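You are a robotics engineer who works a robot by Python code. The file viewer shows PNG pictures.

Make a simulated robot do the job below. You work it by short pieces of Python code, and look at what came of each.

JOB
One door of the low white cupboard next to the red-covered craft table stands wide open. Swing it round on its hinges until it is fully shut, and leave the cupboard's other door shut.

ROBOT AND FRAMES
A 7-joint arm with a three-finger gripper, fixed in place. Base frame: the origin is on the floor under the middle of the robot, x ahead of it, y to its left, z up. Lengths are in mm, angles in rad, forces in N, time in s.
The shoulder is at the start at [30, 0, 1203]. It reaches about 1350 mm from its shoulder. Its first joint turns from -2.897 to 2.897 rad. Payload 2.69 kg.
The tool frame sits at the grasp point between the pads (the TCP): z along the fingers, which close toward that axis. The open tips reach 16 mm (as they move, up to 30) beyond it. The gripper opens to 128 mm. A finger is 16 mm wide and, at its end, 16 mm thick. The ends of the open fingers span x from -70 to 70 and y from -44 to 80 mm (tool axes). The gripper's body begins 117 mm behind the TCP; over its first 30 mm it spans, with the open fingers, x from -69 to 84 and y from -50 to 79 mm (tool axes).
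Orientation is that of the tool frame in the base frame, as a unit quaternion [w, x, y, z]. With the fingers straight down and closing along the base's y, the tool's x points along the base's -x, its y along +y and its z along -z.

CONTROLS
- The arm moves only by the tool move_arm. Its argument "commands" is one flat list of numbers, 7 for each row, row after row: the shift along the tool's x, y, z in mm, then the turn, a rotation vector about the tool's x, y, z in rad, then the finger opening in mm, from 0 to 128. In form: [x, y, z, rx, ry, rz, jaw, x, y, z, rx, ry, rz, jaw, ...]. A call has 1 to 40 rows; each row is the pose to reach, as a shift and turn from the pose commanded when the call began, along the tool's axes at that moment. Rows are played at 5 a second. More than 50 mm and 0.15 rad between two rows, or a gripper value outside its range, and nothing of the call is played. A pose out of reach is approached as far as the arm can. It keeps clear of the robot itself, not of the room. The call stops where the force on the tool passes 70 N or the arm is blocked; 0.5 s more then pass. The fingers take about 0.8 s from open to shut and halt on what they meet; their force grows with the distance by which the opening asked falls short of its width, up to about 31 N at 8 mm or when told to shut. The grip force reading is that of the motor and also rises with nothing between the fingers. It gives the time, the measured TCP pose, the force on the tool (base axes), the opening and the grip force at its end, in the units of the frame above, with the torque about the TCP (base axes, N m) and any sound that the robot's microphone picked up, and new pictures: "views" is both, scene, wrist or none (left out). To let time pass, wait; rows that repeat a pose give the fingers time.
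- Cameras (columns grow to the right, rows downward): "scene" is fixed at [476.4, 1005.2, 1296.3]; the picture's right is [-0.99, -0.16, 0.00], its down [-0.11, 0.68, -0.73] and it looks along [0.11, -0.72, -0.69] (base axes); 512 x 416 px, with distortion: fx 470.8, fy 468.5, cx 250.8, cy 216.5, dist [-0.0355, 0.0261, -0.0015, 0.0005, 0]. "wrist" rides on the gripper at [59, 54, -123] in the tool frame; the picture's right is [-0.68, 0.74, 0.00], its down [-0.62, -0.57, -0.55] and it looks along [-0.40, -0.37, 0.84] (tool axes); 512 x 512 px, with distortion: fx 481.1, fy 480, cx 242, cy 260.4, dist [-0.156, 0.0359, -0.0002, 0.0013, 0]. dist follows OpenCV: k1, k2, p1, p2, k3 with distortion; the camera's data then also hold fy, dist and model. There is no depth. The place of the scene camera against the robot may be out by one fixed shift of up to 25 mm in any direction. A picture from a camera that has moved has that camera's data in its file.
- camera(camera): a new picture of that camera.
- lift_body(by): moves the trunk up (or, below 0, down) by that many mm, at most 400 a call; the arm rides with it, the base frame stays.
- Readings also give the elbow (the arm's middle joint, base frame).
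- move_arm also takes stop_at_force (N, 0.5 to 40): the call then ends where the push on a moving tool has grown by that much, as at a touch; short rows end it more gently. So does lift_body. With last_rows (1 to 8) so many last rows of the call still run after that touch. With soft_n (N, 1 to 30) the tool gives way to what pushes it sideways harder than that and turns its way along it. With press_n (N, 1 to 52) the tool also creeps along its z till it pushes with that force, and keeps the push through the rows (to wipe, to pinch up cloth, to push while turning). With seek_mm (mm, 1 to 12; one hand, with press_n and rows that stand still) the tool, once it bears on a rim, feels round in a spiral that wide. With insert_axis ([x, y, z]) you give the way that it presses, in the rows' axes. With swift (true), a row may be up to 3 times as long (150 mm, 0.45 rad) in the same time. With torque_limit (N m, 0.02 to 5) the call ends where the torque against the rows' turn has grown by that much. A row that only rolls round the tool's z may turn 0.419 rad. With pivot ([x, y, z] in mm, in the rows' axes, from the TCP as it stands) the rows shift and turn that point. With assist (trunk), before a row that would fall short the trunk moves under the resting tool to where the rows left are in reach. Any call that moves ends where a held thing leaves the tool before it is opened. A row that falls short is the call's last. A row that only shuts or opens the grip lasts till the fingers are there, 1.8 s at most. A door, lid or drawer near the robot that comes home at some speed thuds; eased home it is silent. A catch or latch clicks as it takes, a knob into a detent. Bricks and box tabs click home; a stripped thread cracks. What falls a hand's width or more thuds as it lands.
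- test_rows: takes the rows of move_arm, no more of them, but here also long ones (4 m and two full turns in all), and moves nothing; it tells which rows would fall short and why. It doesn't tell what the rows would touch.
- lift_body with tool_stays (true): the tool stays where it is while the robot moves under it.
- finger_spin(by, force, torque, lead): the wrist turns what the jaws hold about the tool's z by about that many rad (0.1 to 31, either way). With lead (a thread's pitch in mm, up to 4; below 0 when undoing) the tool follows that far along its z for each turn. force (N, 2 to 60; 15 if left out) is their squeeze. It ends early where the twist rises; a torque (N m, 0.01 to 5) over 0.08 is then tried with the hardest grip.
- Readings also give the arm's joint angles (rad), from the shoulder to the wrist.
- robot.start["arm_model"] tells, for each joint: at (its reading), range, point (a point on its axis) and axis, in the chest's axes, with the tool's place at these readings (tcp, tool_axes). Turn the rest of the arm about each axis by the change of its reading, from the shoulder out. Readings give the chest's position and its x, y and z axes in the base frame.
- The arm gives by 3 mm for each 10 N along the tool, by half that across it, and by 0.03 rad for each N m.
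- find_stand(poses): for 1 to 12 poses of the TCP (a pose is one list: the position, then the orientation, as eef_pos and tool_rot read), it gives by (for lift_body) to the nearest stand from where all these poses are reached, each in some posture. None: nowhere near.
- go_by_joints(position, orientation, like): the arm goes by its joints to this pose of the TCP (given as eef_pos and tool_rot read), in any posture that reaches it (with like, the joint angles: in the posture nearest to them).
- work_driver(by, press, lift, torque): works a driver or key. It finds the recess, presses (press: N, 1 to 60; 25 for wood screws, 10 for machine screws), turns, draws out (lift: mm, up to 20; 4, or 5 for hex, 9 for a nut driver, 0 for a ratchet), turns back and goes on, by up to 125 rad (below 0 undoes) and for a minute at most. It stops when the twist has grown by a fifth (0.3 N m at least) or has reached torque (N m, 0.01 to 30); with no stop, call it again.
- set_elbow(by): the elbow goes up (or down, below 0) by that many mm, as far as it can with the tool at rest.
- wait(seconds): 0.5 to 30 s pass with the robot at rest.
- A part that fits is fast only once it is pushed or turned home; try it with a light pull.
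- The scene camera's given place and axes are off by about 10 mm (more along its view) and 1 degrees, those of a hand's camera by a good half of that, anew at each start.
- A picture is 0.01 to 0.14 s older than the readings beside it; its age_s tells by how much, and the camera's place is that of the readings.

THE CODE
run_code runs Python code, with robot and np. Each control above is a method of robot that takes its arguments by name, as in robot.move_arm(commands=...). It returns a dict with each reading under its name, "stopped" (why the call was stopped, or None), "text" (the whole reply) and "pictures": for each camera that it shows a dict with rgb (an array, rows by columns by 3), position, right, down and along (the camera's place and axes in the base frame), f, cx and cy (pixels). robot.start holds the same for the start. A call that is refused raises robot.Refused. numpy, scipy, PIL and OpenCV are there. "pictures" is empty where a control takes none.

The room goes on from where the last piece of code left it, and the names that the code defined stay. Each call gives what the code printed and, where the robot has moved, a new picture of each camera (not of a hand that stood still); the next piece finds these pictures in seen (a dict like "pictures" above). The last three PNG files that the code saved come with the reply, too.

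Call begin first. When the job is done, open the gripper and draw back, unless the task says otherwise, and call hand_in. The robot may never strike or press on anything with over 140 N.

Request:
begin()

```text
The code runs in /workdir/runs/start0.
time_s: 0.0
eef_pos: [321.5, 666.5, 900.6]
tool_rot: [-0.001, 0.0, 1.0, 0.0]
force: [0.3, -0.5, -0.3]
ft_torque: [-0.02, 0.01, 0.02]
grip_width: 128.0
gripper_force: 0.1
joint angles: [-1.161, 0.428, 0.623, 1.422, 0.0, 0.67, 1.161]
elbow: [178.7, 348.6, 1551.4]
trunk travel left (down, up): [-150.0, 200.0]
chest position: [-0.3, 0.9, 1203.3]
chest axes: [[1.0, -0.0003, -0.0001], [0.0003, 1.0, -0.0002], [0.0001, 0.0002, 1.0]]
at 0 s; pictures: scene, wrist
```

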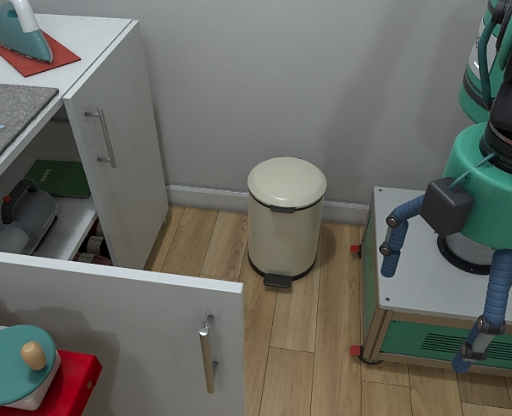

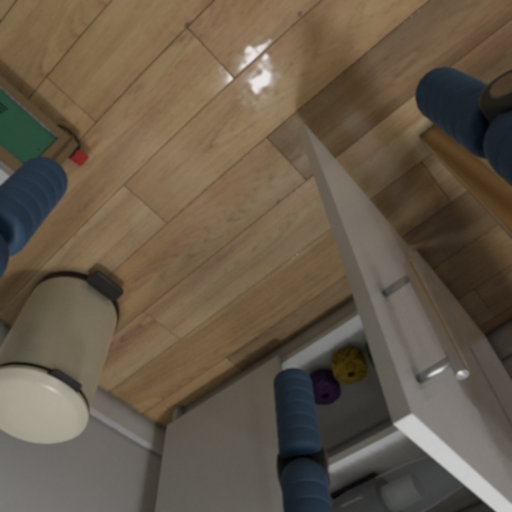

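```python
import cv2, json
from PIL import Image
s=robot.start
print(s.keys())
for k,v in s.items():
    if k not in('pictures',): print(k,v)
for n,p in s['pictures'].items():
    print(n,{k:v for k,v in p.items() if k!='rgb'})
    Image.fromarray(p['rgb']).resize((p['rgb'].shape[1]*2,p['rgb'].shape[0]*2),Image.LANCZOS).save(f'{n}0.png')
```

```text
dict_keys(['stopped', 'text', 'time_s', 'eef_pos', 'tool_rot', 'force', 'ft_torque', 'grip_width', 'gripper_force', 'joint angles', 'elbow', 'trunk travel left (down, up)', 'chest position', 'chest axes', 'pictures', 'arm_model'])
stopped None
text time_s: 0.0
eef_pos: [321.5, 666.5, 900.6]
tool_rot: [-0.001, 0.0, 1.0, 0.0]
force: [0.3, -0.5, -0.3]
ft_torque: [-0.02, 0.01, 0.02]
grip_width: 128.0
gripper_force: 0.1
joint angles: [-1.161, 0.428, 0.623, 1.422, 0.0, 0.67, 1.161]
elbow: [178.7, 348.6, 1551.4]
trunk travel left (down, up): [-150.0, 200.0]
chest position: [-0.3, 0.9, 1203.3]
chest axes: [[1.0, -0.0003, -0.0001], [0.0003, 1.0, -0.0002], [0.0001, 0.0002, 1.0]]
time_s 0.0
eef_pos [321.5, 666.5, 900.6]
tool_rot [-0.001, 0.0, 1.0, 0.0]
force [0.3, -0.5, -0.3]
ft_torque [-0.02, 0.01, 0.02]
grip_width 128.0
gripper_force 0.1
joint angles [-1.161, 0.428, 0.623, 1.422, 0.0, 0.67, 1.161]
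elbow [178.7, 348.6, 1551.4]
trunk travel left (down, up) [-150.0, 200.0]
chest position [-0.3, 0.9, 1203.3]
chest axes [[1.0, -0.0003, -0.0001], [0.0003, 1.0, -0.0002], [0.0001, 0.0002, 1.0]]
arm_model {'at': [-1.16012, 0.42726, 0.62256, 1.42192, 0.0, 0.66986, 1.16047], 'range': [[-2.86234, 2.86234], [-1.46608, 2.05949], [-0.45379, 1.65806], [0.03491, 2.56563], [-2.86234, 2.86234], [-2.00713, 2.00713], [-3.00197, 3.00197]], 'point': [[29.9, -0.2, -177.7], [29.9, -0.2, 0.3], [75.5, 104.5, 251.1], [179.9, 344.2, 349.3], [234.3, 469.2, 249.6], [320.0, 666.2, -21.6], [320.1, 666.2, -91.6]], 'axis': [[0.0001, 0.0002, -1.0], [-0.9169, 0.3992, 0.0], [-0.9169, 0.3992, 0.0], [-0.9169, 0.3992, 0.0], [0.2479, 0.5694, -0.7838], [-0.9169, 0.3991, 0.0], [0.0001, 0.0001, -1.0]], 'slides': [False, False, False, False, False, False, False], 'tcp': [320.1, 666.3, -301.6], 'tool_axes': [[-1.0, 0.0002, -0.0001], [0.0002, 1.0, 0.0001], [0.0001, 0.0001, -1.0]]}
scene {'position': array([ 476.4, 1005.2, 1296.3]), 'right': array([-0.9875, -0.1575,  0.    ]), 'down': array([-0.1079,  0.6768, -0.7282]), 'along': array([ 0.1147, -0.7192, -0.6853]), 'f': 470.8, 'cx': 250.8, 'cy': 216.5, 'fy': 468.5, 'dist': array([-0.0355,  0.0261, -0.0015,  0.0005,  0.    ]), 'model': 'radial', 'age_s': 0.05}
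wrist {'position': array([ 260.9,  720.8, 1023.5]), 'right': array([ 6.766e-01,  7.363e-01, -2.000e-04]), 'down': array([ 0.6156, -0.5657,  0.5487]), 'along': array([ 0.4038, -0.3714, -0.836 ]), 'f': 481.1, 'cx': 242.0, 'cy': 260.4, 'fy': 480.0, 'dist': array([-0.156 ,  0.0359, -0.0002,  0.0013,  0.    ]), 'model': 'radial', 'age_s': 0.027}
at 0 s; pictures: scene0.png, wrist0.png
```

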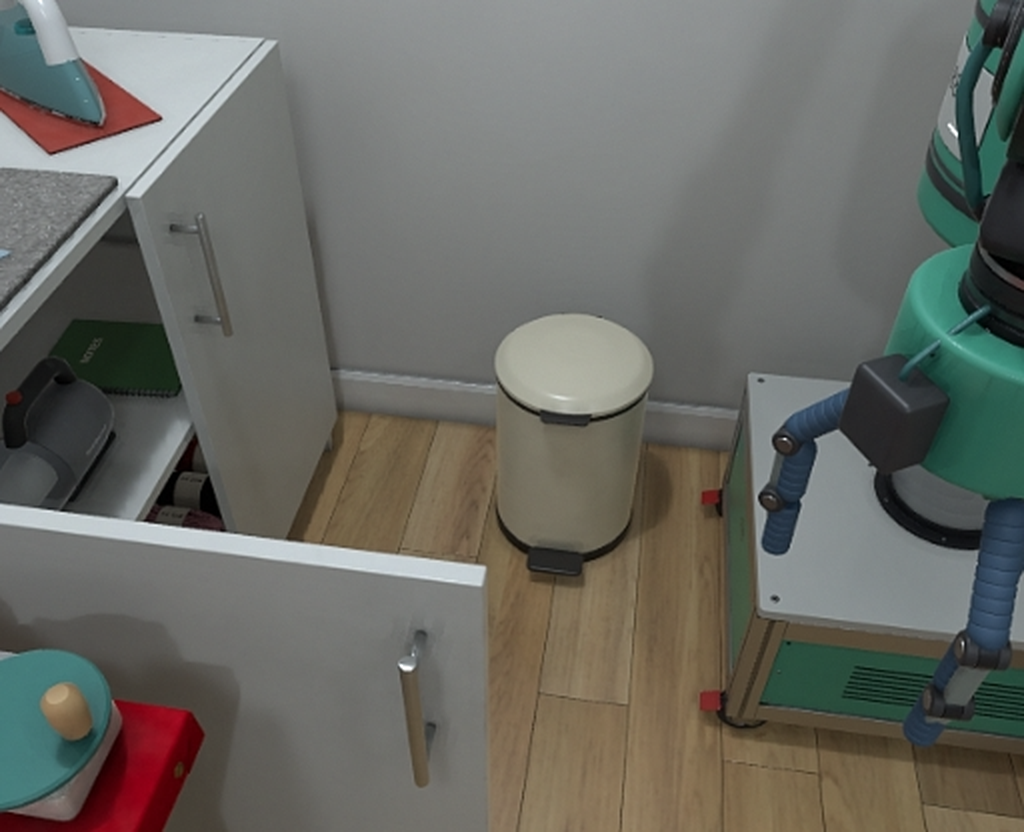

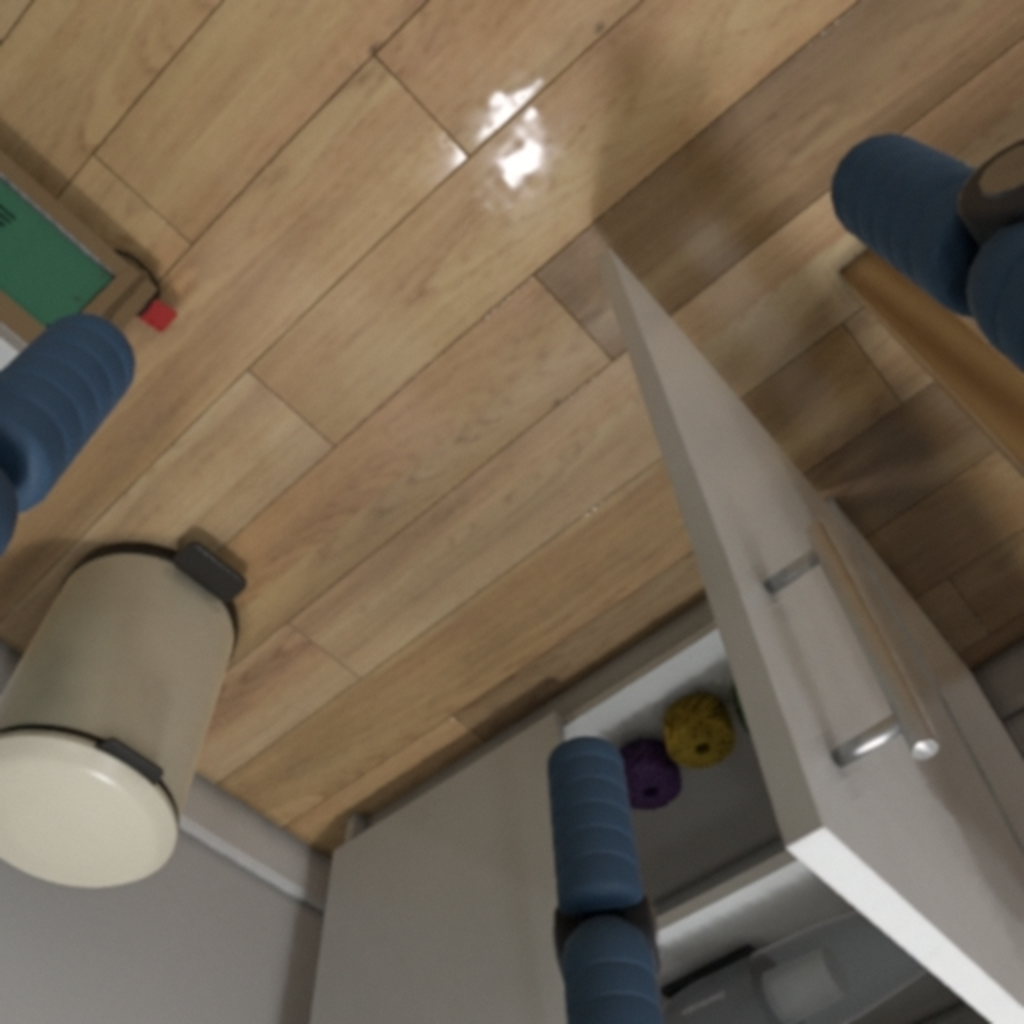

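```python
from scipy.spatial.transform import Rotation as Rot
np.set_printoptions(precision=1,suppress=True)
def ray(p,uv):
    K=np.array([[p['f'],0,p['cx']],[0,p['fy'],p['cy']],[0,0,1]])
    xy=cv2.undistortPointsIter(np.array([[uv]],float),K,np.array(p['dist']),None,None,(3,100,1e-9))[0,0]
    d=xy[0]*np.array(p['right'])+xy[1]*np.array(p['down'])+np.array(p['along'])
    return np.array(p['position'],float),d/np.linalg.norm(d)
def proj(p,P):
    K=np.array([[p['f'],0,p['cx']],[0,p['fy'],p['cy']],[0,0,1]])
    R=np.array([p['right'],p['down'],p['along']])
    c=(np.atleast_2d(P)-p['position'])@R.T
    return cv2.projectPoints(c,np.zeros(3),np.zeros(3),K,np.array(p['dist']))[0][:,0]
def tri(*obs):
    A=np.zeros((3,3));b=np.zeros(3);rs=[]
    for p,uv in obs:
        o,d=ray(p,uv);M=np.eye(3)-np.outer(d,d);A+=M;b+=M@o;rs.append((o,M))
    X=np.linalg.solve(A,b)
    return X,[round(float(np.linalg.norm(M@(X-o))),1) for o,M in rs]
def onz(p,uv,z):
    o,d=ray(p,uv);return o+d*(z-o[2])/d[2]
S0=s['pictures']['scene'];W0=s['pictures']['wrist']
h=lambda u,v,k=2:((u+.5)/k-.5,(v+.5)/k-.5)
for n,a,b in [('outer top',(484,584),(826,828)),('inner top',(486,567),(787,848)),('handle top',(407,663),(925,748)),('handle bot',(422,783),(818,527)),('post up',(419,637),(842,756)),('post low',(430,730),(772,585)),('shut bottom far',(337,412),(335,850)),('pedal',(555,562),(212,570)),('red',(711,701),(158,315))]:
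    print(n,*tri((S0,h(*a)),(W0,h(*b))))
```

```text
outer top [549.2 626.1 800.6] [3.3, 3.3]
inner top [550.8 609.3 798.7] [4.0, 4.0]
handle top [596.6 662.8 752.3] [4.1, 4.1]
handle bot [596.9 664.8 585.1] [5.4, 5.4]
post up [597.1 628.3 733.4] [4.2, 4.2]
post low [596.9 628.4 605.1] [5.8, 5.8]
shut bottom far [ 999.7 -269.5   93.2] [1.7, 1.7]
pedal [547.6  -4.8  56.5] [5.8, 5.8]
red [289.8 218.9  54. ] [7.9, 7.9]
at 0 s; pictures: none, as the robot has not moved
```

```python
for n,a in [('shut far outer',(277,41)),('shut far inner',(265,40)),('shut near outer',(141,198)),('shut near in',(128,197)),('open inner at border',(0,505)),('open outer at border',(0,524)),('oi',(486,567)),('oo',(484,584)),('carcass top edge',(0,322)),]:
    print(n,onz(S0,h(*a),800))
for a in [(826,828),(787,848),(1023,1000),(990,1023)]:
    print(onz(W0,h(*a),800))
for a in [(607,250),(830,500),(335,850),(557,712)]:
    print(onz(W0,h(*a),90))
for a in [(840,270)]:
    print(onz(W0,h(*a),0))
for z in (600,650,700,750):
    print(z,onz(S0,h(192,712),z))
```

```text
shut far outer [ 997.6 -261.   800. ]
shut far inner [1015.6 -262.2  800. ]
shut near outer [994.1 184.3 800. ]
shut near in [1008.8  184.4  800. ]
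open inner at border [903.2 615.8 800. ]
open outer at border [893.4 632.5 800. ]
oi [549.5 615.3 800. ]
oo [548.4 629.6 800. ]
carcass top edge [1023.   411.7  800. ]
[553.4 622.4 800. ]
[553.  605.6 800. ]
[742.1 625.  800. ]
[750.2 604.2 800. ]
[556.5 613.5  90. ]
[962.3 622.7  90. ]
[1003.2 -275.3   90. ]
[1004.2  169.7   90. ]
[775.9 785.3   0. ]
600 [792.4 647.6 600. ]
650 [769.7 673.2 650. ]
700 [747.  698.9 700. ]
750 [724.3 724.6 750. ]
at 0 s; pictures: none, as the robot has not moved
```

```python
def q2R(q): return Rot.from_quat([q[1],q[2],q[3],q[0]])
def R2q(R):
    q=R.as_quat();return [q[3],q[0],q[1],q[2]]
cmd={'p':np.array(s['eef_pos'],float),'R':q2R(s['tool_rot']),'jaw':128}
last=s
def rows_for(poses,jaw=None):
    out=[]
    for P,R in poses:
        out+=list(cmd['R'].inv().apply(np.array(P)-cmd['p']))+list((cmd['R'].inv()*R).as_rotvec())+[cmd['jaw'] if jaw is None else jaw]
    return [float(x) for x in out]
def line(P,R=None,step=30,astep=0.1):
    R=cmd['R'] if R is None else R
    P=np.array(P,float);rv=(cmd['R'].inv()*R).as_rotvec()
    n=int(max(1,np.ceil(np.linalg.norm(P-cmd['p'])/step),np.ceil(np.linalg.norm(rv)/astep)))
    return [(cmd['p']+(P-cmd['p'])*i/n,cmd['R']*Rot.from_rotvec(rv*i/n)) for i in range(1,n+1)]
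def play(poses,jaw=None,views='none',**kw):
    global last
    r=robot.move_arm(commands=rows_for(poses,jaw),views=views,**kw)
    last=r
    if jaw is not None: cmd['jaw']=jaw
    if r['stopped'] or 'soft_n' in kw or 'press_n' in kw:
        cmd['p']=np.array(r['eef_pos'],float);cmd['R']=q2R(r['tool_rot'])
    else:
        cmd['p']=np.array(poses[-1][0],float);cmd['R']=poses[-1][1]
    print(r['text'])
    return r
def save(p,name,k=2,box=None):
    im=Image.fromarray(p['rgb'])
    if box: im=im.crop(box)
    im.resize((im.width*k,im.height*k),Image.LANCZOS).save(name)
Rd=q2R([0,0,1,0])
r=play(line([400,600,1050],Rd))
r=play(line([640,480,1080],Rot.from_euler('z',0.5)*Rd),views='both')
W1=r['pictures']['wrist'];S1=r['pictures']['scene'];save(W1,'w1.png')
```

```text
time_s: 1.9
eef_pos: [398.9, 600.9, 1050.3]
tool_rot: [-0.001, 0.0, 1.0, 0.0]
force: [0.4, -0.2, -0.9]
ft_torque: [-0.03, 0.0, -0.02]
grip_width: 128.0
gripper_force: 0.0
joint angles: [-1.019, 0.241, 0.548, 1.504, 0.003, 0.846, 1.018]
elbow: [183.9, 252.0, 1631.3]
joints allow a turn about the tool's z of: [1.92, -4.014]
trunk travel left (down, up): [-150.0, 200.0]
chest position: [-0.3, 1.1, 1203.3]
chest axes: [[1.0, -0.0003, -0.0001], [0.0003, 1.0, -0.0003], [0.0001, 0.0003, 1.0]]
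time_s: 4.4
eef_pos: [640.5, 479.4, 1080.7]
tool_rot: [0.001, -0.246, 0.969, -0.001]
force: [0.6, 0.1, -0.3]
ft_torque: [0.0, 0.02, 0.01]
grip_width: 128.0
gripper_force: 0.0
joint angles: [-0.667, 0.36, 0.473, 1.342, 0.0, 0.963, 0.169]
elbow: [289.2, 203.8, 1614.7]
joints allow a turn about the tool's z of: [2.793, -3.142]
trunk travel left (down, up): [-150.0, 200.0]
chest position: [-0.3, 0.9, 1203.3]
chest axes: [[1.0, -0.0003, -0.0001], [0.0003, 1.0, -0.0001], [0.0001, 0.0001, 1.0]]
at 4 s; pictures: scene, wrist, w1.png
```

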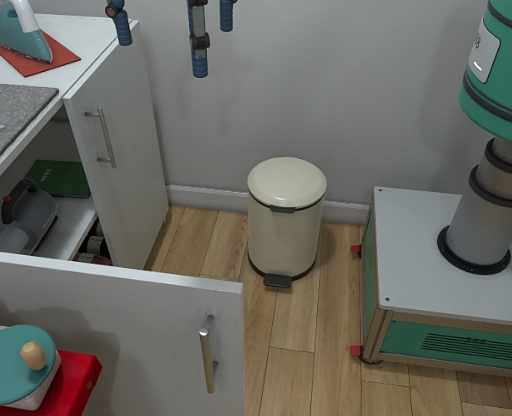

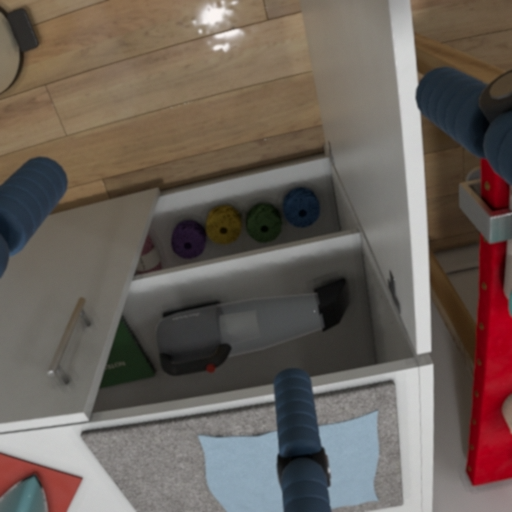

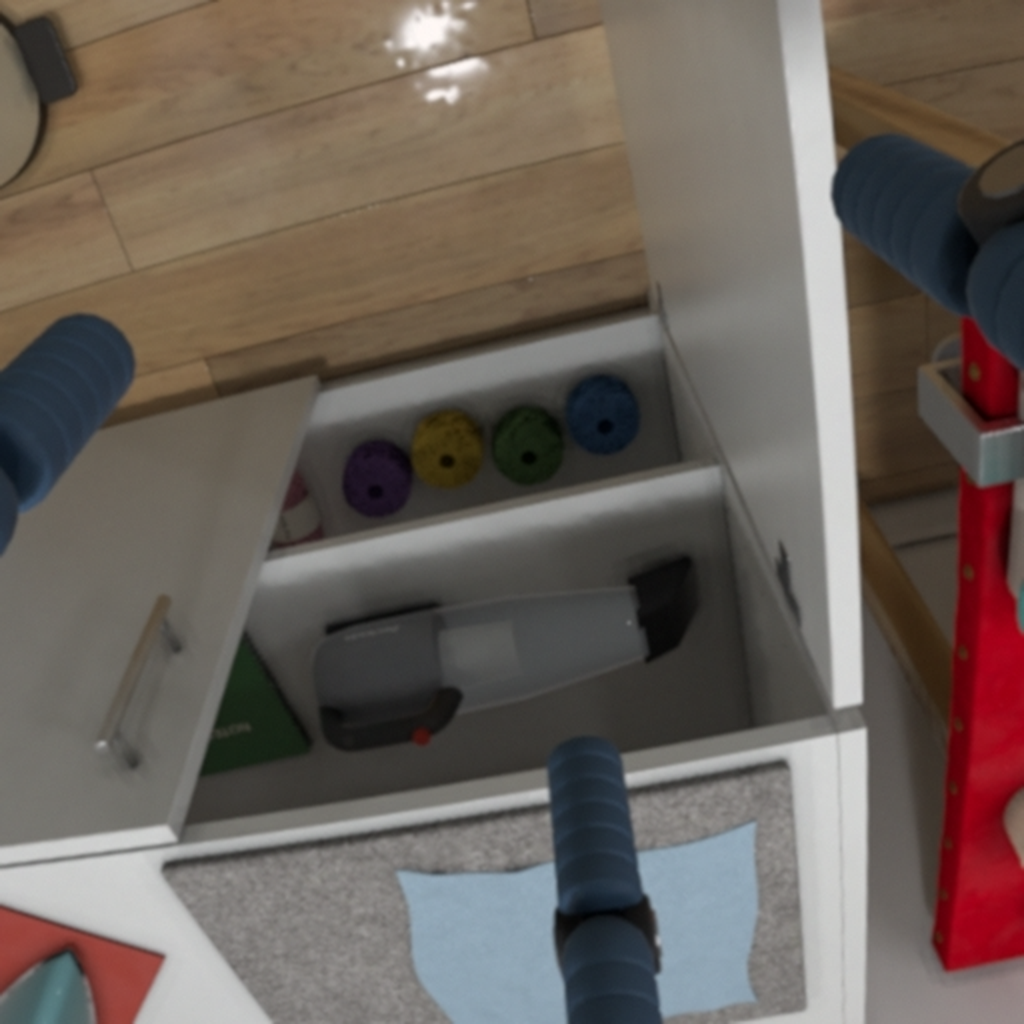

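```python
print('shut near outer',*tri((S0,h(141,198)),(W1,h(171,826))))
print('shut near inner',*tri((S0,h(128,197)),(W1,h(177,842))))
print('handle top',*tri((S0,h(200,215)),(W1,h(103,745))))
print('mat corner',*tri((S0,h(117,179)),(W1,h(163,866))))
print('shut near bottom',*tri((W0,h(557,712)),(W1,h(318,376))))
for n,a in [('hinge end inner',(833,707)),('hinge end outer',(862,703)),('top inner',(778,0)),('top outer',(820,0)),('carcass corner',(866,728)),('carc front',(835,733)),('carc front2',(180,845)),('shut outer',(171,826)),('shut inner',(177,842)),('shut outer 0',(0,847)),('shut inner 0',(0,864))]:
    print(n,onz(W1,h(*a),800))
for z in (650,700,750):
    print(z,onz(W1,h(945,968),z),onz(W1,h(965,320),z),onz(W1,h(920,368),z))
```

```text
shut near outer [1002.3  175.3  797.7] [4.0, 4.0]
shut near inner [1020.8  170.3  795.2] [4.7, 4.7]
handle top [964.9 127.3 751.3] [2.6, 2.6]
mat corner [1035.6  155.3  805.3] [2.1, 2.1]
shut near bottom [1009.4  168.8   85.2] [2.4, 2.4]
hinge end inner [1000.7  603.9  800. ]
hinge end outer [1002.3  621.4  800. ]
top inner [613.9 604.4 800. ]
top outer [617.1 620.8 800. ]
carcass corner [1024.8  623.7  800. ]
carc front [1023.7  604.5  800. ]
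carc front2 [1025.8  171.7  800. ]
shut outer [1005.8  174.5  800. ]
shut inner [1022.4  171.1  800. ]
shut outer 0 [1004.    39.2  800. ]
shut inner 0 [1021.7   27.9  800. ]
650 [1618.5  761.4  650. ] [843.6 742.8 650. ] [871.  712.8 650. ]
700 [1523.2  737.7  700. ] [818.3 720.8 700. ] [843.2 693.5 700. ]
750 [1428.  714.  750.] [793.  698.8 750. ] [815.4 674.2 750. ]
at 4 s; pictures: none, as the robot has not moved
```

```python
H=np.array([1003.,622.,0])
def door_pose(th,r,off,z,tilt=0.45):
    th=np.radians(th)
    d=np.array([-np.cos(th),-np.sin(th),0]);n=np.array([-np.sin(th),np.cos(th),0])
    P=H+r*d+off*n+[0,0,z]
    R=Rot.from_euler('z',th)*Rot.from_euler('x',-tilt)*Rot.from_euler('z',np.radians(-45))*Rd
    return P,R
P,R=door_pose(0,345,60,900)
print(P,R.as_matrix().round(2).tolist())
path=[door_pose(t,345,25,765) for t in range(0,91,10)]
print(robot.test_rows(commands=rows_for([(P,R)]+path,0))['text'])
```

```text
[658. 682. 900.] [[-0.71, 0.71, 0.0], [0.64, 0.64, -0.43], [-0.31, -0.31, -0.9]]
every row is in reach
at 4 s; pictures: scene, wrist
```

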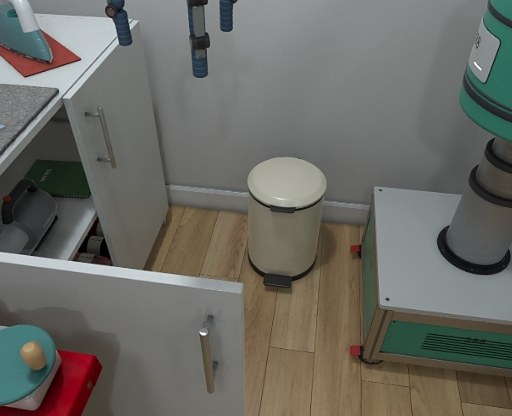

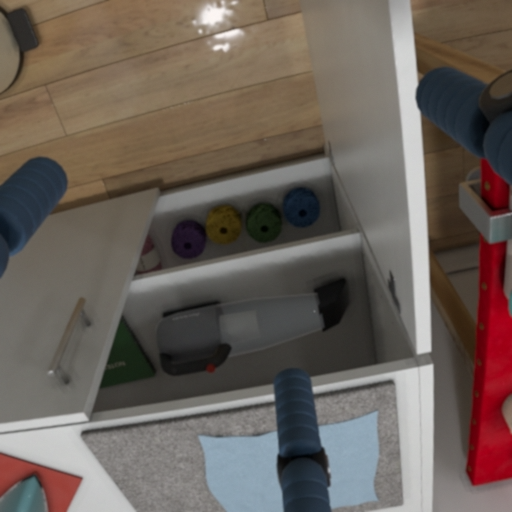

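```python
r=play(line([600,680,1000],Rot.from_euler('z',0.8)*Rd),jaw=0,views='both')
W2=r['pictures']['wrist'];S2=r['pictures']['scene'];save(W2,'w2.png');save(S2,'s2.png')
```

```text
time_s: 6.5
eef_pos: [598.5, 681.4, 1002.0]
tool_rot: [0.002, -0.388, 0.922, 0.0]
force: [-0.3, 0.5, 0.1]
ft_torque: [-0.04, -0.01, -0.01]
grip_width: 2.5
gripper_force: 30.7
joint angles: [-0.876, 0.658, 0.405, 1.072, -0.002, 1.004, 0.079]
elbow: [307.0, 330.2, 1515.5]
joints allow a turn about the tool's z of: [2.793, -2.967]
trunk travel left (down, up): [-150.0, 200.0]
chest position: [-0.4, 1.0, 1203.4]
chest axes: [[1.0, -0.0003, 0.0], [0.0003, 1.0, -0.0002], [0.0, 0.0002, 1.0]]
at 7 s; pictures: scene, wrist, w2.png, s2.png
```

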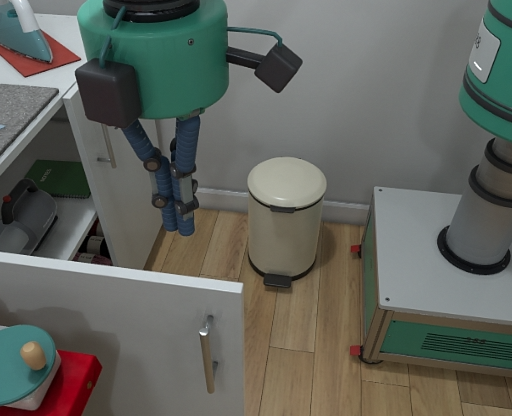

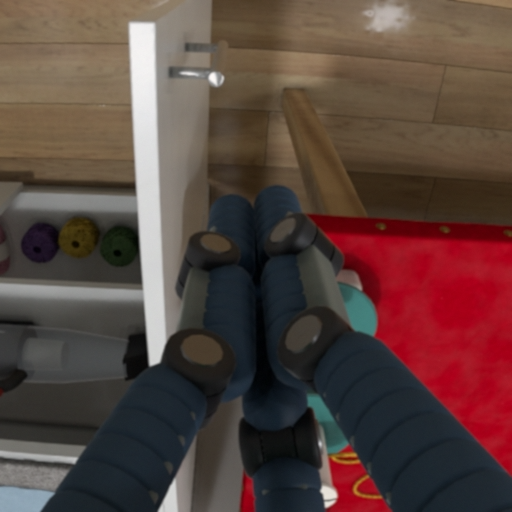

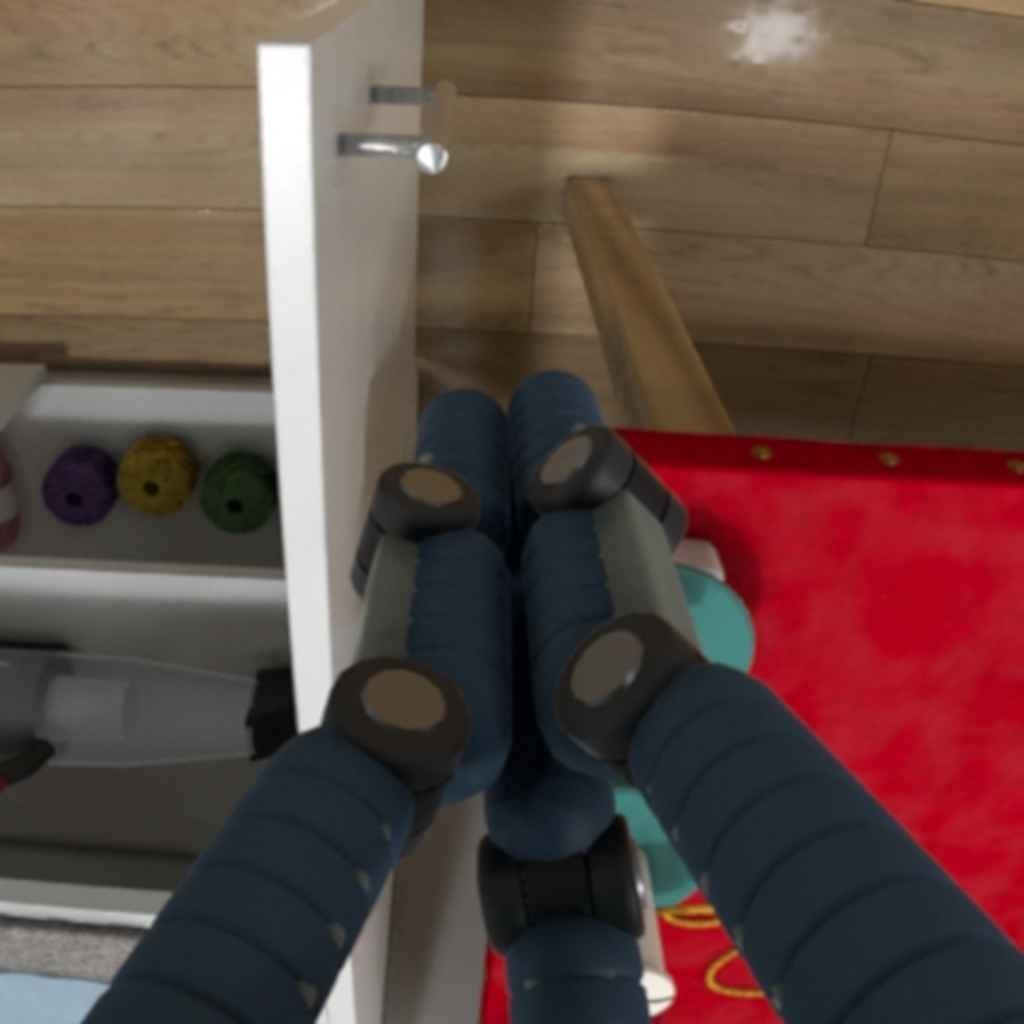

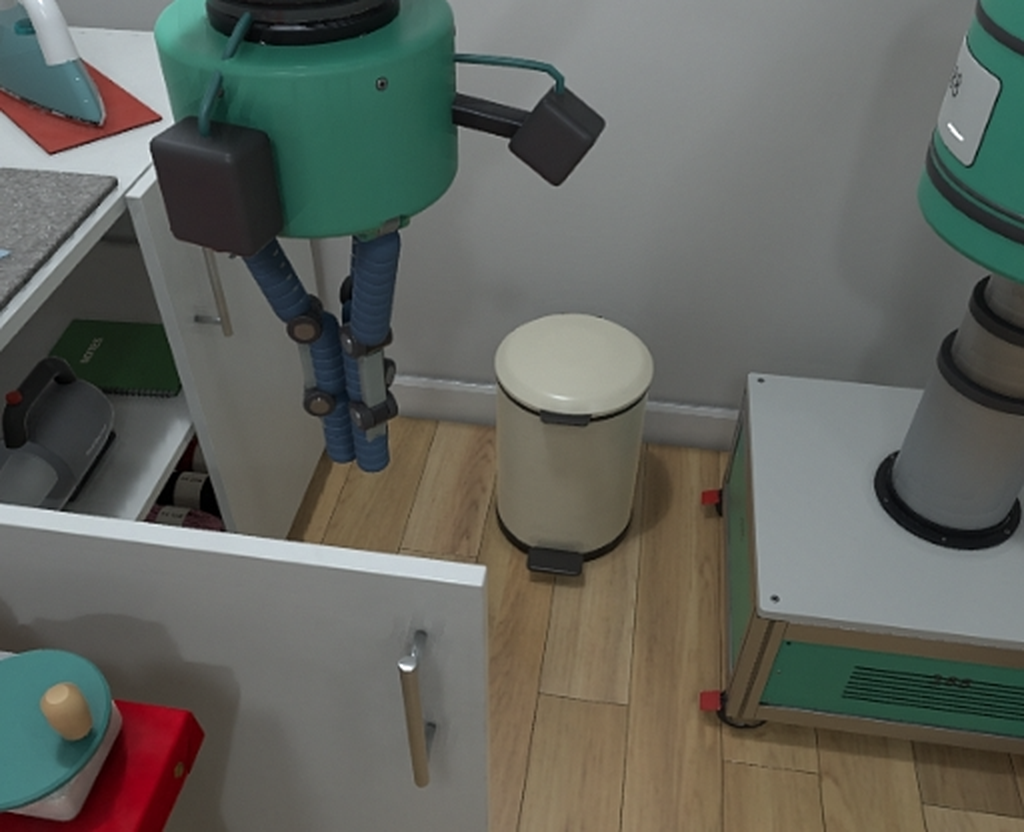

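```python
print('outer',*tri((W0,h(826,828)),(W2,h(311,45))))
print('inner',*tri((W0,h(787,848)),(W2,h(258,44))))
print('handle',*tri((W0,h(925,748)),(W2,h(432,158))))
print('tack',*tri((S0,h(179,769)),(W2,h(762,453))))
print('pink',*tri((S0,h(52,820)),(W2,h(715,545))))
for z in (780,800,830,860): print(z,onz(S0,h(64,695),z),onz(S0,h(112,700),z))
P,R=door_pose(0,352,55,890)
r=play(line(P,R),views='both')
W3=r['pictures']['wrist'];S3=r['pictures']['scene'];save(W3,'w3.png');save(S3,'s3.png')
```

```text
outer [555.1 622.4 798.7] [0.6, 0.6]
inner [555.2 605.4 798.4] [0.6, 0.6]
handle [599.8 659.9 753. ] [0.7, 0.7]
tack [689.5 790.4 810.6] [0.7, 0.7]
pink [782.1 803.5 740.3] [1.7, 1.7]
780 [794.2 742.  780. ] [763.  740.3 780. ]
800 [781.9 752.2 800. ] [751.9 750.6 800. ]
830 [763.4 767.5 830. ] [735.2 766.  830. ]
860 [744.9 782.8 860. ] [718.6 781.4 860. ]
time_s: 10.4
eef_pos: [650.7, 677.4, 891.2]
tool_rot: [0.086, 0.375, 0.9, -0.205]
force: [1.0, -0.5, 1.2]
ft_torque: [0.03, 0.02, 0.02]
grip_width: 2.5
gripper_force: 31.0
joint angles: [-0.909, 1.159, 0.227, 0.627, -0.272, 1.494, 1.77]
elbow: [354.9, 420.2, 1321.4]
joints allow a turn about the tool's z of: [1.222, -4.712]
trunk travel left (down, up): [-150.0, 200.0]
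chest position: [-0.3, 1.0, 1203.3]
chest axes: [[1.0, -0.0003, -0.0001], [0.0003, 1.0, -0.0002], [0.0001, 0.0002, 1.0]]
at 10 s; pictures: scene, wrist, w3.png, s3.png
```

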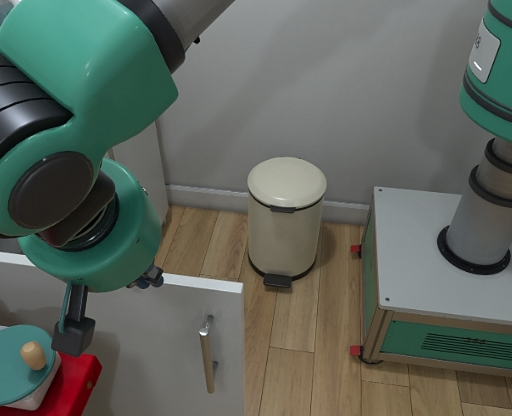

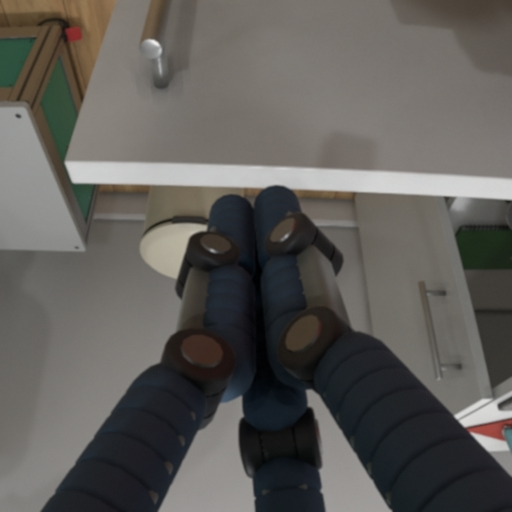

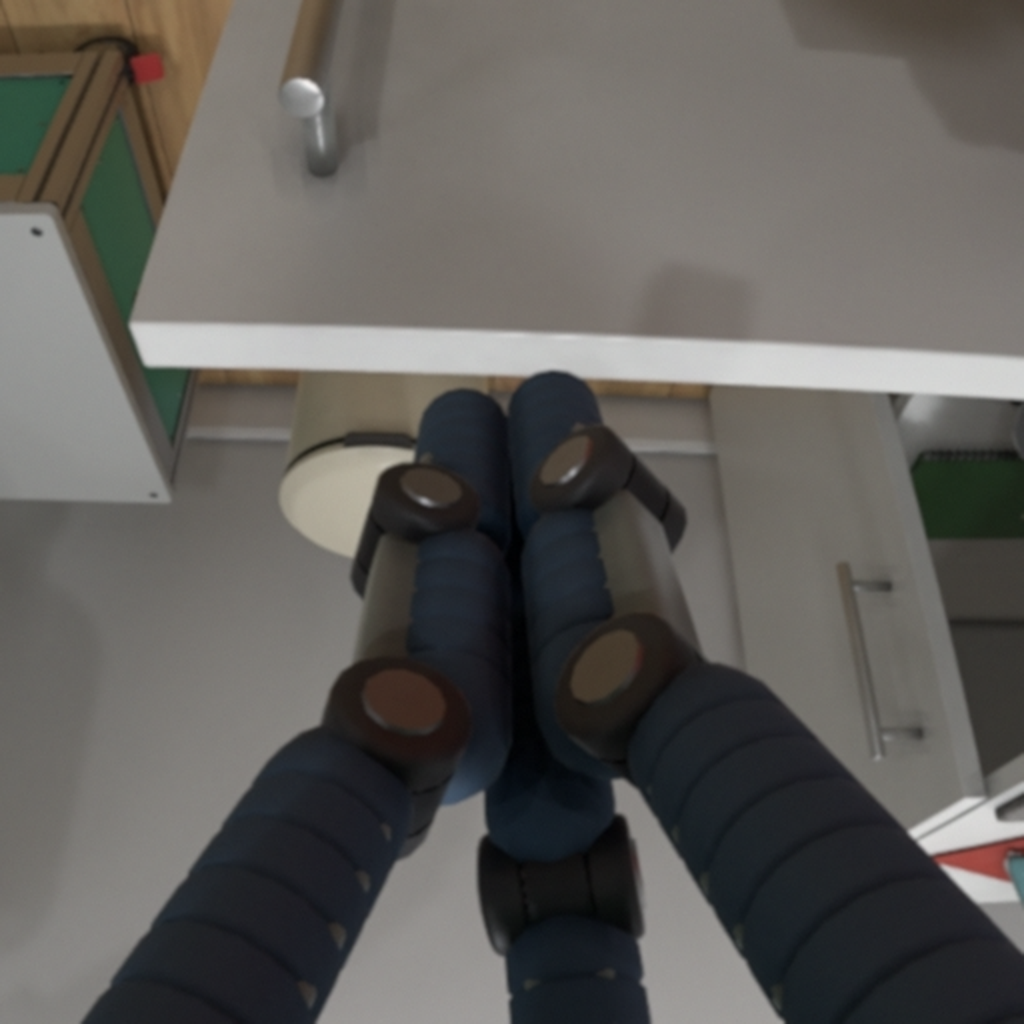

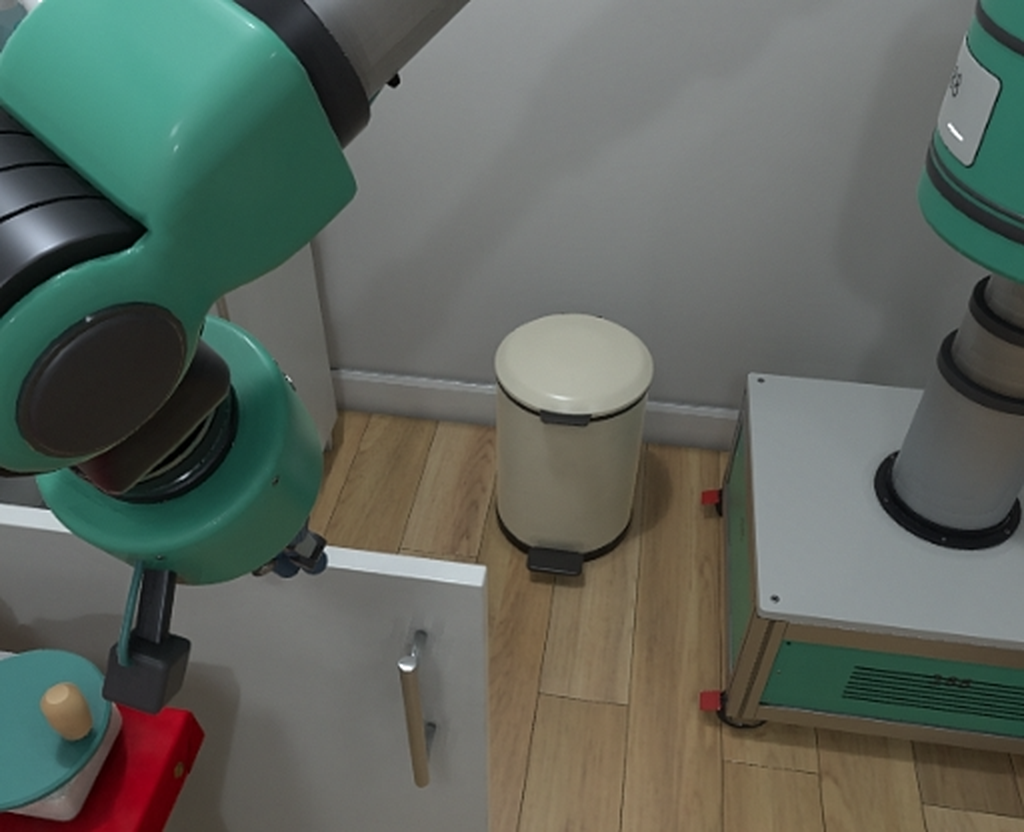

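```python
print(onz(W2,h(762,453),720),onz(S0,h(179,769),720))
P,R=door_pose(0,352,50,772)
r=play(line(P,R,step=15),stop_at_force=5)
if not r['stopped']:
    r=play(line(*door_pose(0,352,22,772),step=5)+[door_pose(t,352,22,772) for t in np.arange(0.75,6.1,0.75)],stop_at_force=12,views='both')
    save(r['pictures']['wrist'],'w4.png')
```

```text
[738.2 823.4 720. ] [730.1 750.1 720. ]
time_s: 15.6
eef_pos: [650.2, 671.7, 772.3]
tool_rot: [0.087, 0.374, 0.9, -0.205]
force: [-0.7, 0.2, 0.8]
ft_torque: [0.0, 0.01, 0.0]
grip_width: 2.5
gripper_force: 31.6
joint angles: [-0.908, 1.306, 0.229, 0.56, -0.276, 1.414, 1.791]
elbow: [364.4, 429.3, 1239.5]
joints allow a turn about the tool's z of: [1.222, -4.712]
trunk travel left (down, up): [-150.0, 200.0]
chest position: [-0.3, 1.0, 1203.3]
chest axes: [[1.0, -0.0003, -0.0001], [0.0003, 1.0, -0.0003], [0.0001, 0.0003, 1.0]]
time_s: 19.0
eef_pos: [650.0, 606.8, 772.8]
tool_rot: [0.097, 0.326, 0.919, -0.2]
force: [0.9, -0.7, -0.3]
ft_torque: [0.0, 0.02, -0.03]
grip_width: 2.5
gripper_force: 31.0
joint angles: [-0.876, 1.094, 0.377, 0.78, -0.339, 1.229, 1.728]
elbow: [365.5, 398.5, 1311.1]
joints allow a turn about the tool's z of: [1.222, -4.712]
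trunk travel left (down, up): [-150.0, 200.0]
chest position: [-0.3, 0.9, 1203.3]
chest axes: [[1.0, -0.0003, -0.0001], [0.0003, 1.0, -0.0002], [0.0001, 0.0002, 1.0]]
at 19 s; pictures: scene, wrist, w4.png
```

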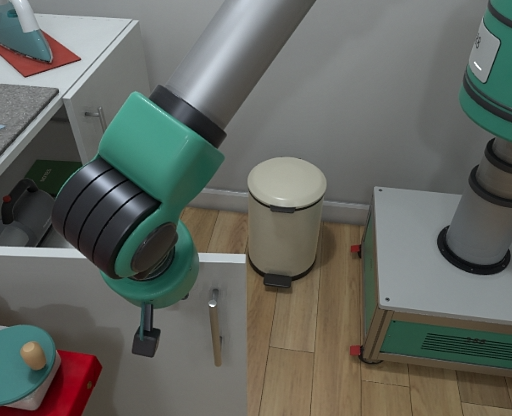

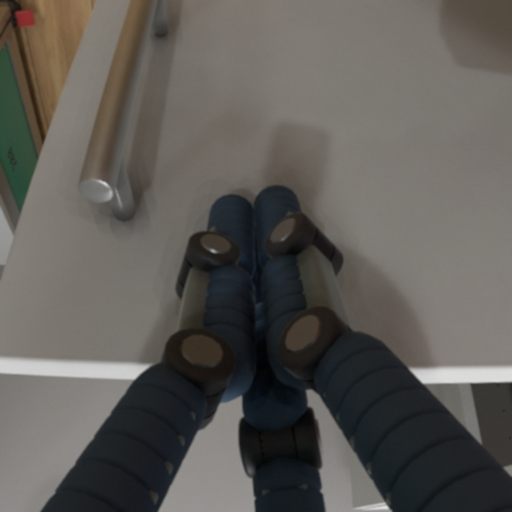

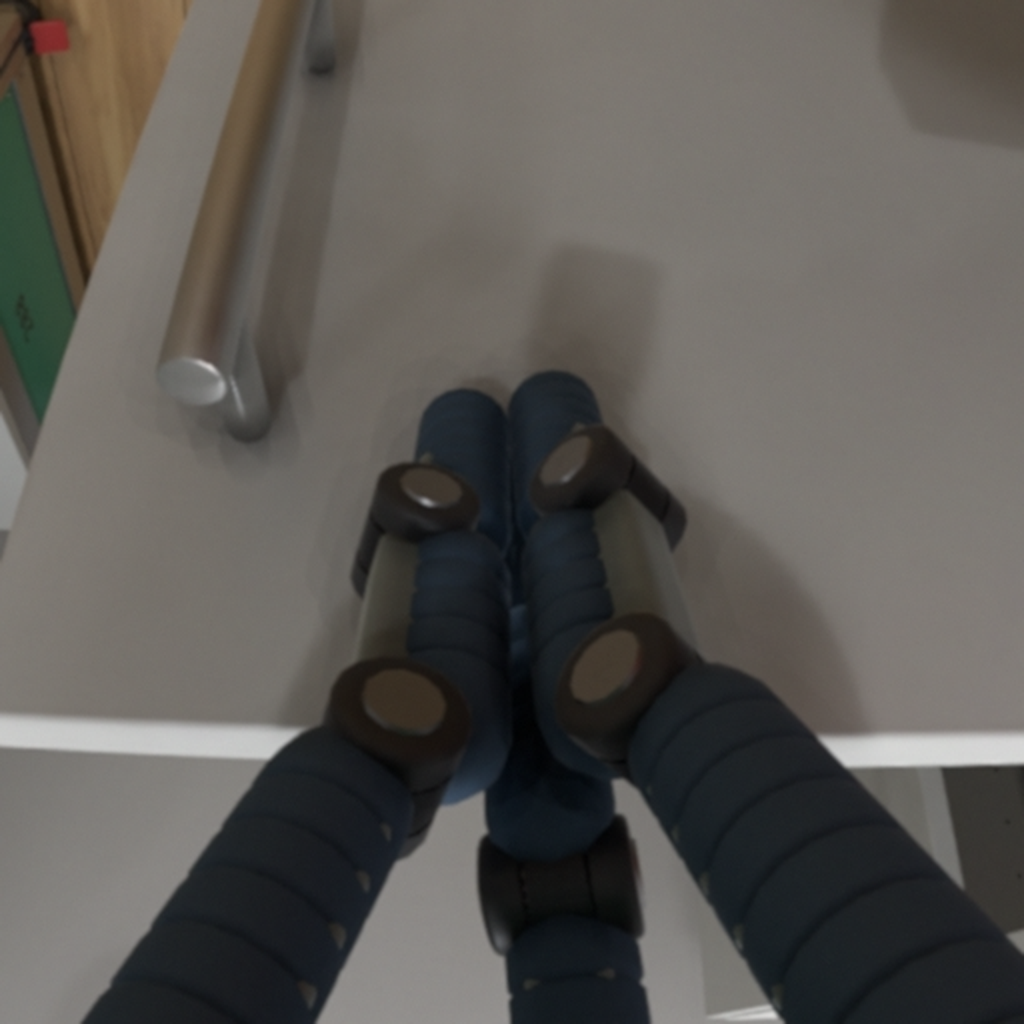

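```python
r=play([door_pose(t,352,22,772) for t in np.linspace(6,50,36)[1:]],stop_at_force=12,views='both')
```

```text
time_s: 30.3
eef_pos: [759.3, 366.8, 772.6]
tool_rot: [0.164, -0.042, 0.974, -0.149]
force: [0.8, 0.4, -0.2]
ft_torque: [-0.01, -0.02, 0.01]
grip_width: 2.5
gripper_force: 31.3
joint angles: [-0.609, 0.714, 0.644, 1.206, -0.81, 0.616, 1.204]
elbow: [407.8, 264.6, 1426.9]
joints allow a turn about the tool's z of: [1.92, -4.189]
trunk travel left (down, up): [-150.0, 200.0]
chest position: [-0.3, 0.9, 1203.3]
chest axes: [[1.0, -0.0003, -0.0001], [0.0003, 1.0, -0.0001], [0.0001, 0.0001, 1.0]]
at 30 s; pictures: scene, wrist
```

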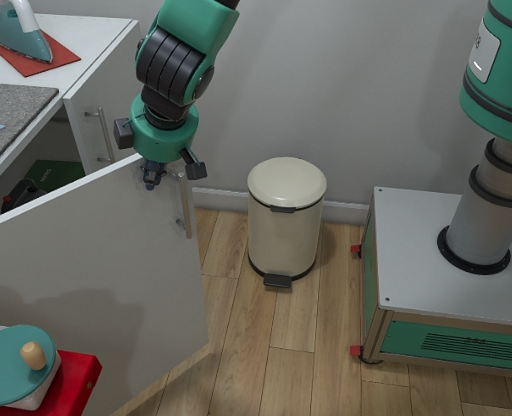

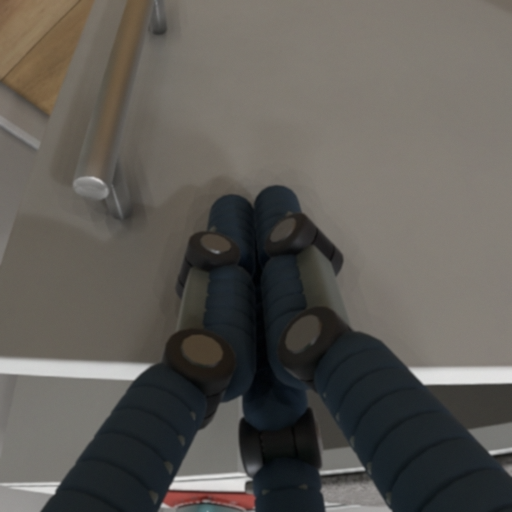

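```python
r=play([door_pose(t,352,22,772) for t in np.linspace(50,83,34)[1:]],stop_at_force=10,views='both')
```

```text
time_s: 39.2
eef_pos: [938.8, 275.6, 773.1]
tool_rot: [0.2, -0.317, 0.922, -0.099]
force: [0.1, 0.0, -0.4]
ft_torque: [0.01, -0.03, -0.01]
grip_width: 2.5
gripper_force: 31.3
joint angles: [-0.354, 0.902, 0.407, 1.18, -0.695, 0.321, 0.318]
elbow: [492.5, 169.8, 1402.4]
joints allow a turn about the tool's z of: [2.967, -3.316]
trunk travel left (down, up): [-150.0, 200.0]
chest position: [-0.3, 0.8, 1203.3]
chest axes: [[1.0, -0.0003, -0.0001], [0.0003, 1.0, 0.0], [0.0001, 0.0, 1.0]]
heard: click
at 39 s; pictures: scene, wrist
```

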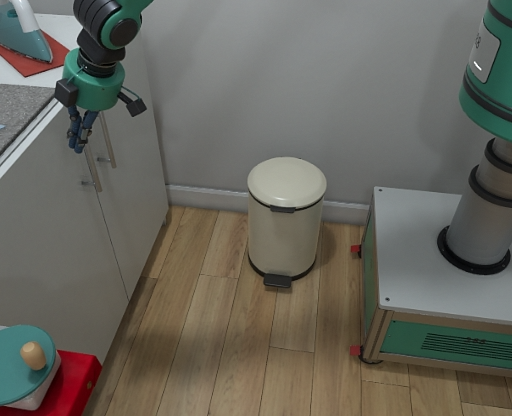

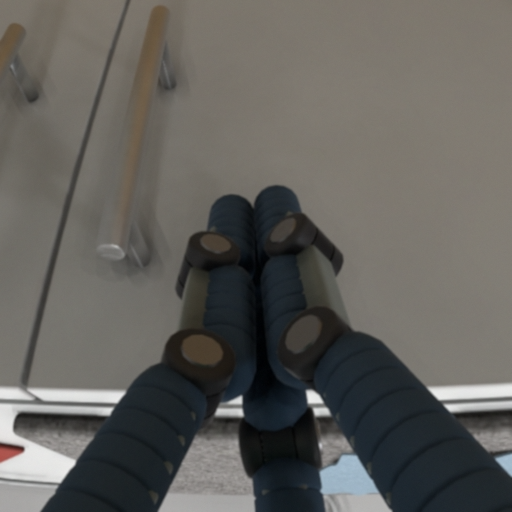

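```python
P,R=door_pose(83,352,70,800)
r=play(line(P,R,step=20))
r=play(line([900,260,960],Rot.from_euler('z',0.75)*Rd))
r=play(line([1040,240,980]),jaw=128,views='none')
r=robot.wait(seconds=2)
c=robot.camera(camera='wrist');W5=c['pictures']['wrist'];save(W5,'w5.png')
c=robot.camera(camera='scene');S5=c['pictures']['scene'];save(S5,'s5.png')
```

```text
time_s: 40.3
eef_pos: [890.6, 281.3, 800.9]
tool_rot: [0.2, -0.317, 0.922, -0.099]
force: [0.6, 0.5, 0.0]
ft_torque: [0.0, 0.02, 0.0]
grip_width: 2.5
gripper_force: 30.8
joint angles: [-0.382, 0.764, 0.497, 1.265, -0.792, 0.304, 0.443]
elbow: [460.6, 172.5, 1441.4]
joints allow a turn about the tool's z of: [2.793, -3.491]
trunk travel left (down, up): [-150.0, 200.0]
chest position: [-0.5, 0.8, 1203.3]
chest axes: [[1.0, -0.0003, 0.0001], [0.0003, 1.0, 0.0], [-0.0001, 0.0, 1.0]]
time_s: 42.0
eef_pos: [898.2, 260.7, 959.7]
tool_rot: [0.0, -0.365, 0.931, 0.003]
force: [-0.2, 0.3, -0.4]
ft_torque: [-0.01, -0.02, -0.04]
grip_width: 2.5
gripper_force: 30.7
joint angles: [-0.29, 0.855, 0.138, 1.187, 0.005, 0.96, -0.461]
elbow: [473.1, 130.6, 1495.9]
joints allow a turn about the tool's z of: [3.316, -2.443]
trunk travel left (down, up): [-150.0, 200.0]
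chest position: [-0.1, 0.8, 1203.3]
chest axes: [[1.0, -0.0003, -0.0003], [0.0003, 1.0, -0.0001], [0.0003, 0.0001, 1.0]]
time_s: 43.9
eef_pos: [1036.2, 239.4, 983.8]
tool_rot: [0.0, -0.365, 0.931, -0.002]
force: [-0.9, -0.5, 0.2]
ft_torque: [-0.03, 0.0, 0.0]
grip_width: 127.0
gripper_force: 0.0
joint angles: [-0.234, 1.23, -0.042, 0.651, -0.003, 1.302, -0.513]
elbow: [549.8, 125.2, 1354.4]
joints allow a turn about the tool's z of: [3.491, -2.443]
trunk travel left (down, up): [-150.0, 200.0]
chest position: [-0.3, 0.7, 1203.4]
chest axes: [[1.0, -0.0003, -0.0001], [0.0003, 1.0, 0.0], [0.0001, 0.0, 1.0]]
at 46 s; pictures: scene, wrist, w5.png, s5.png
```

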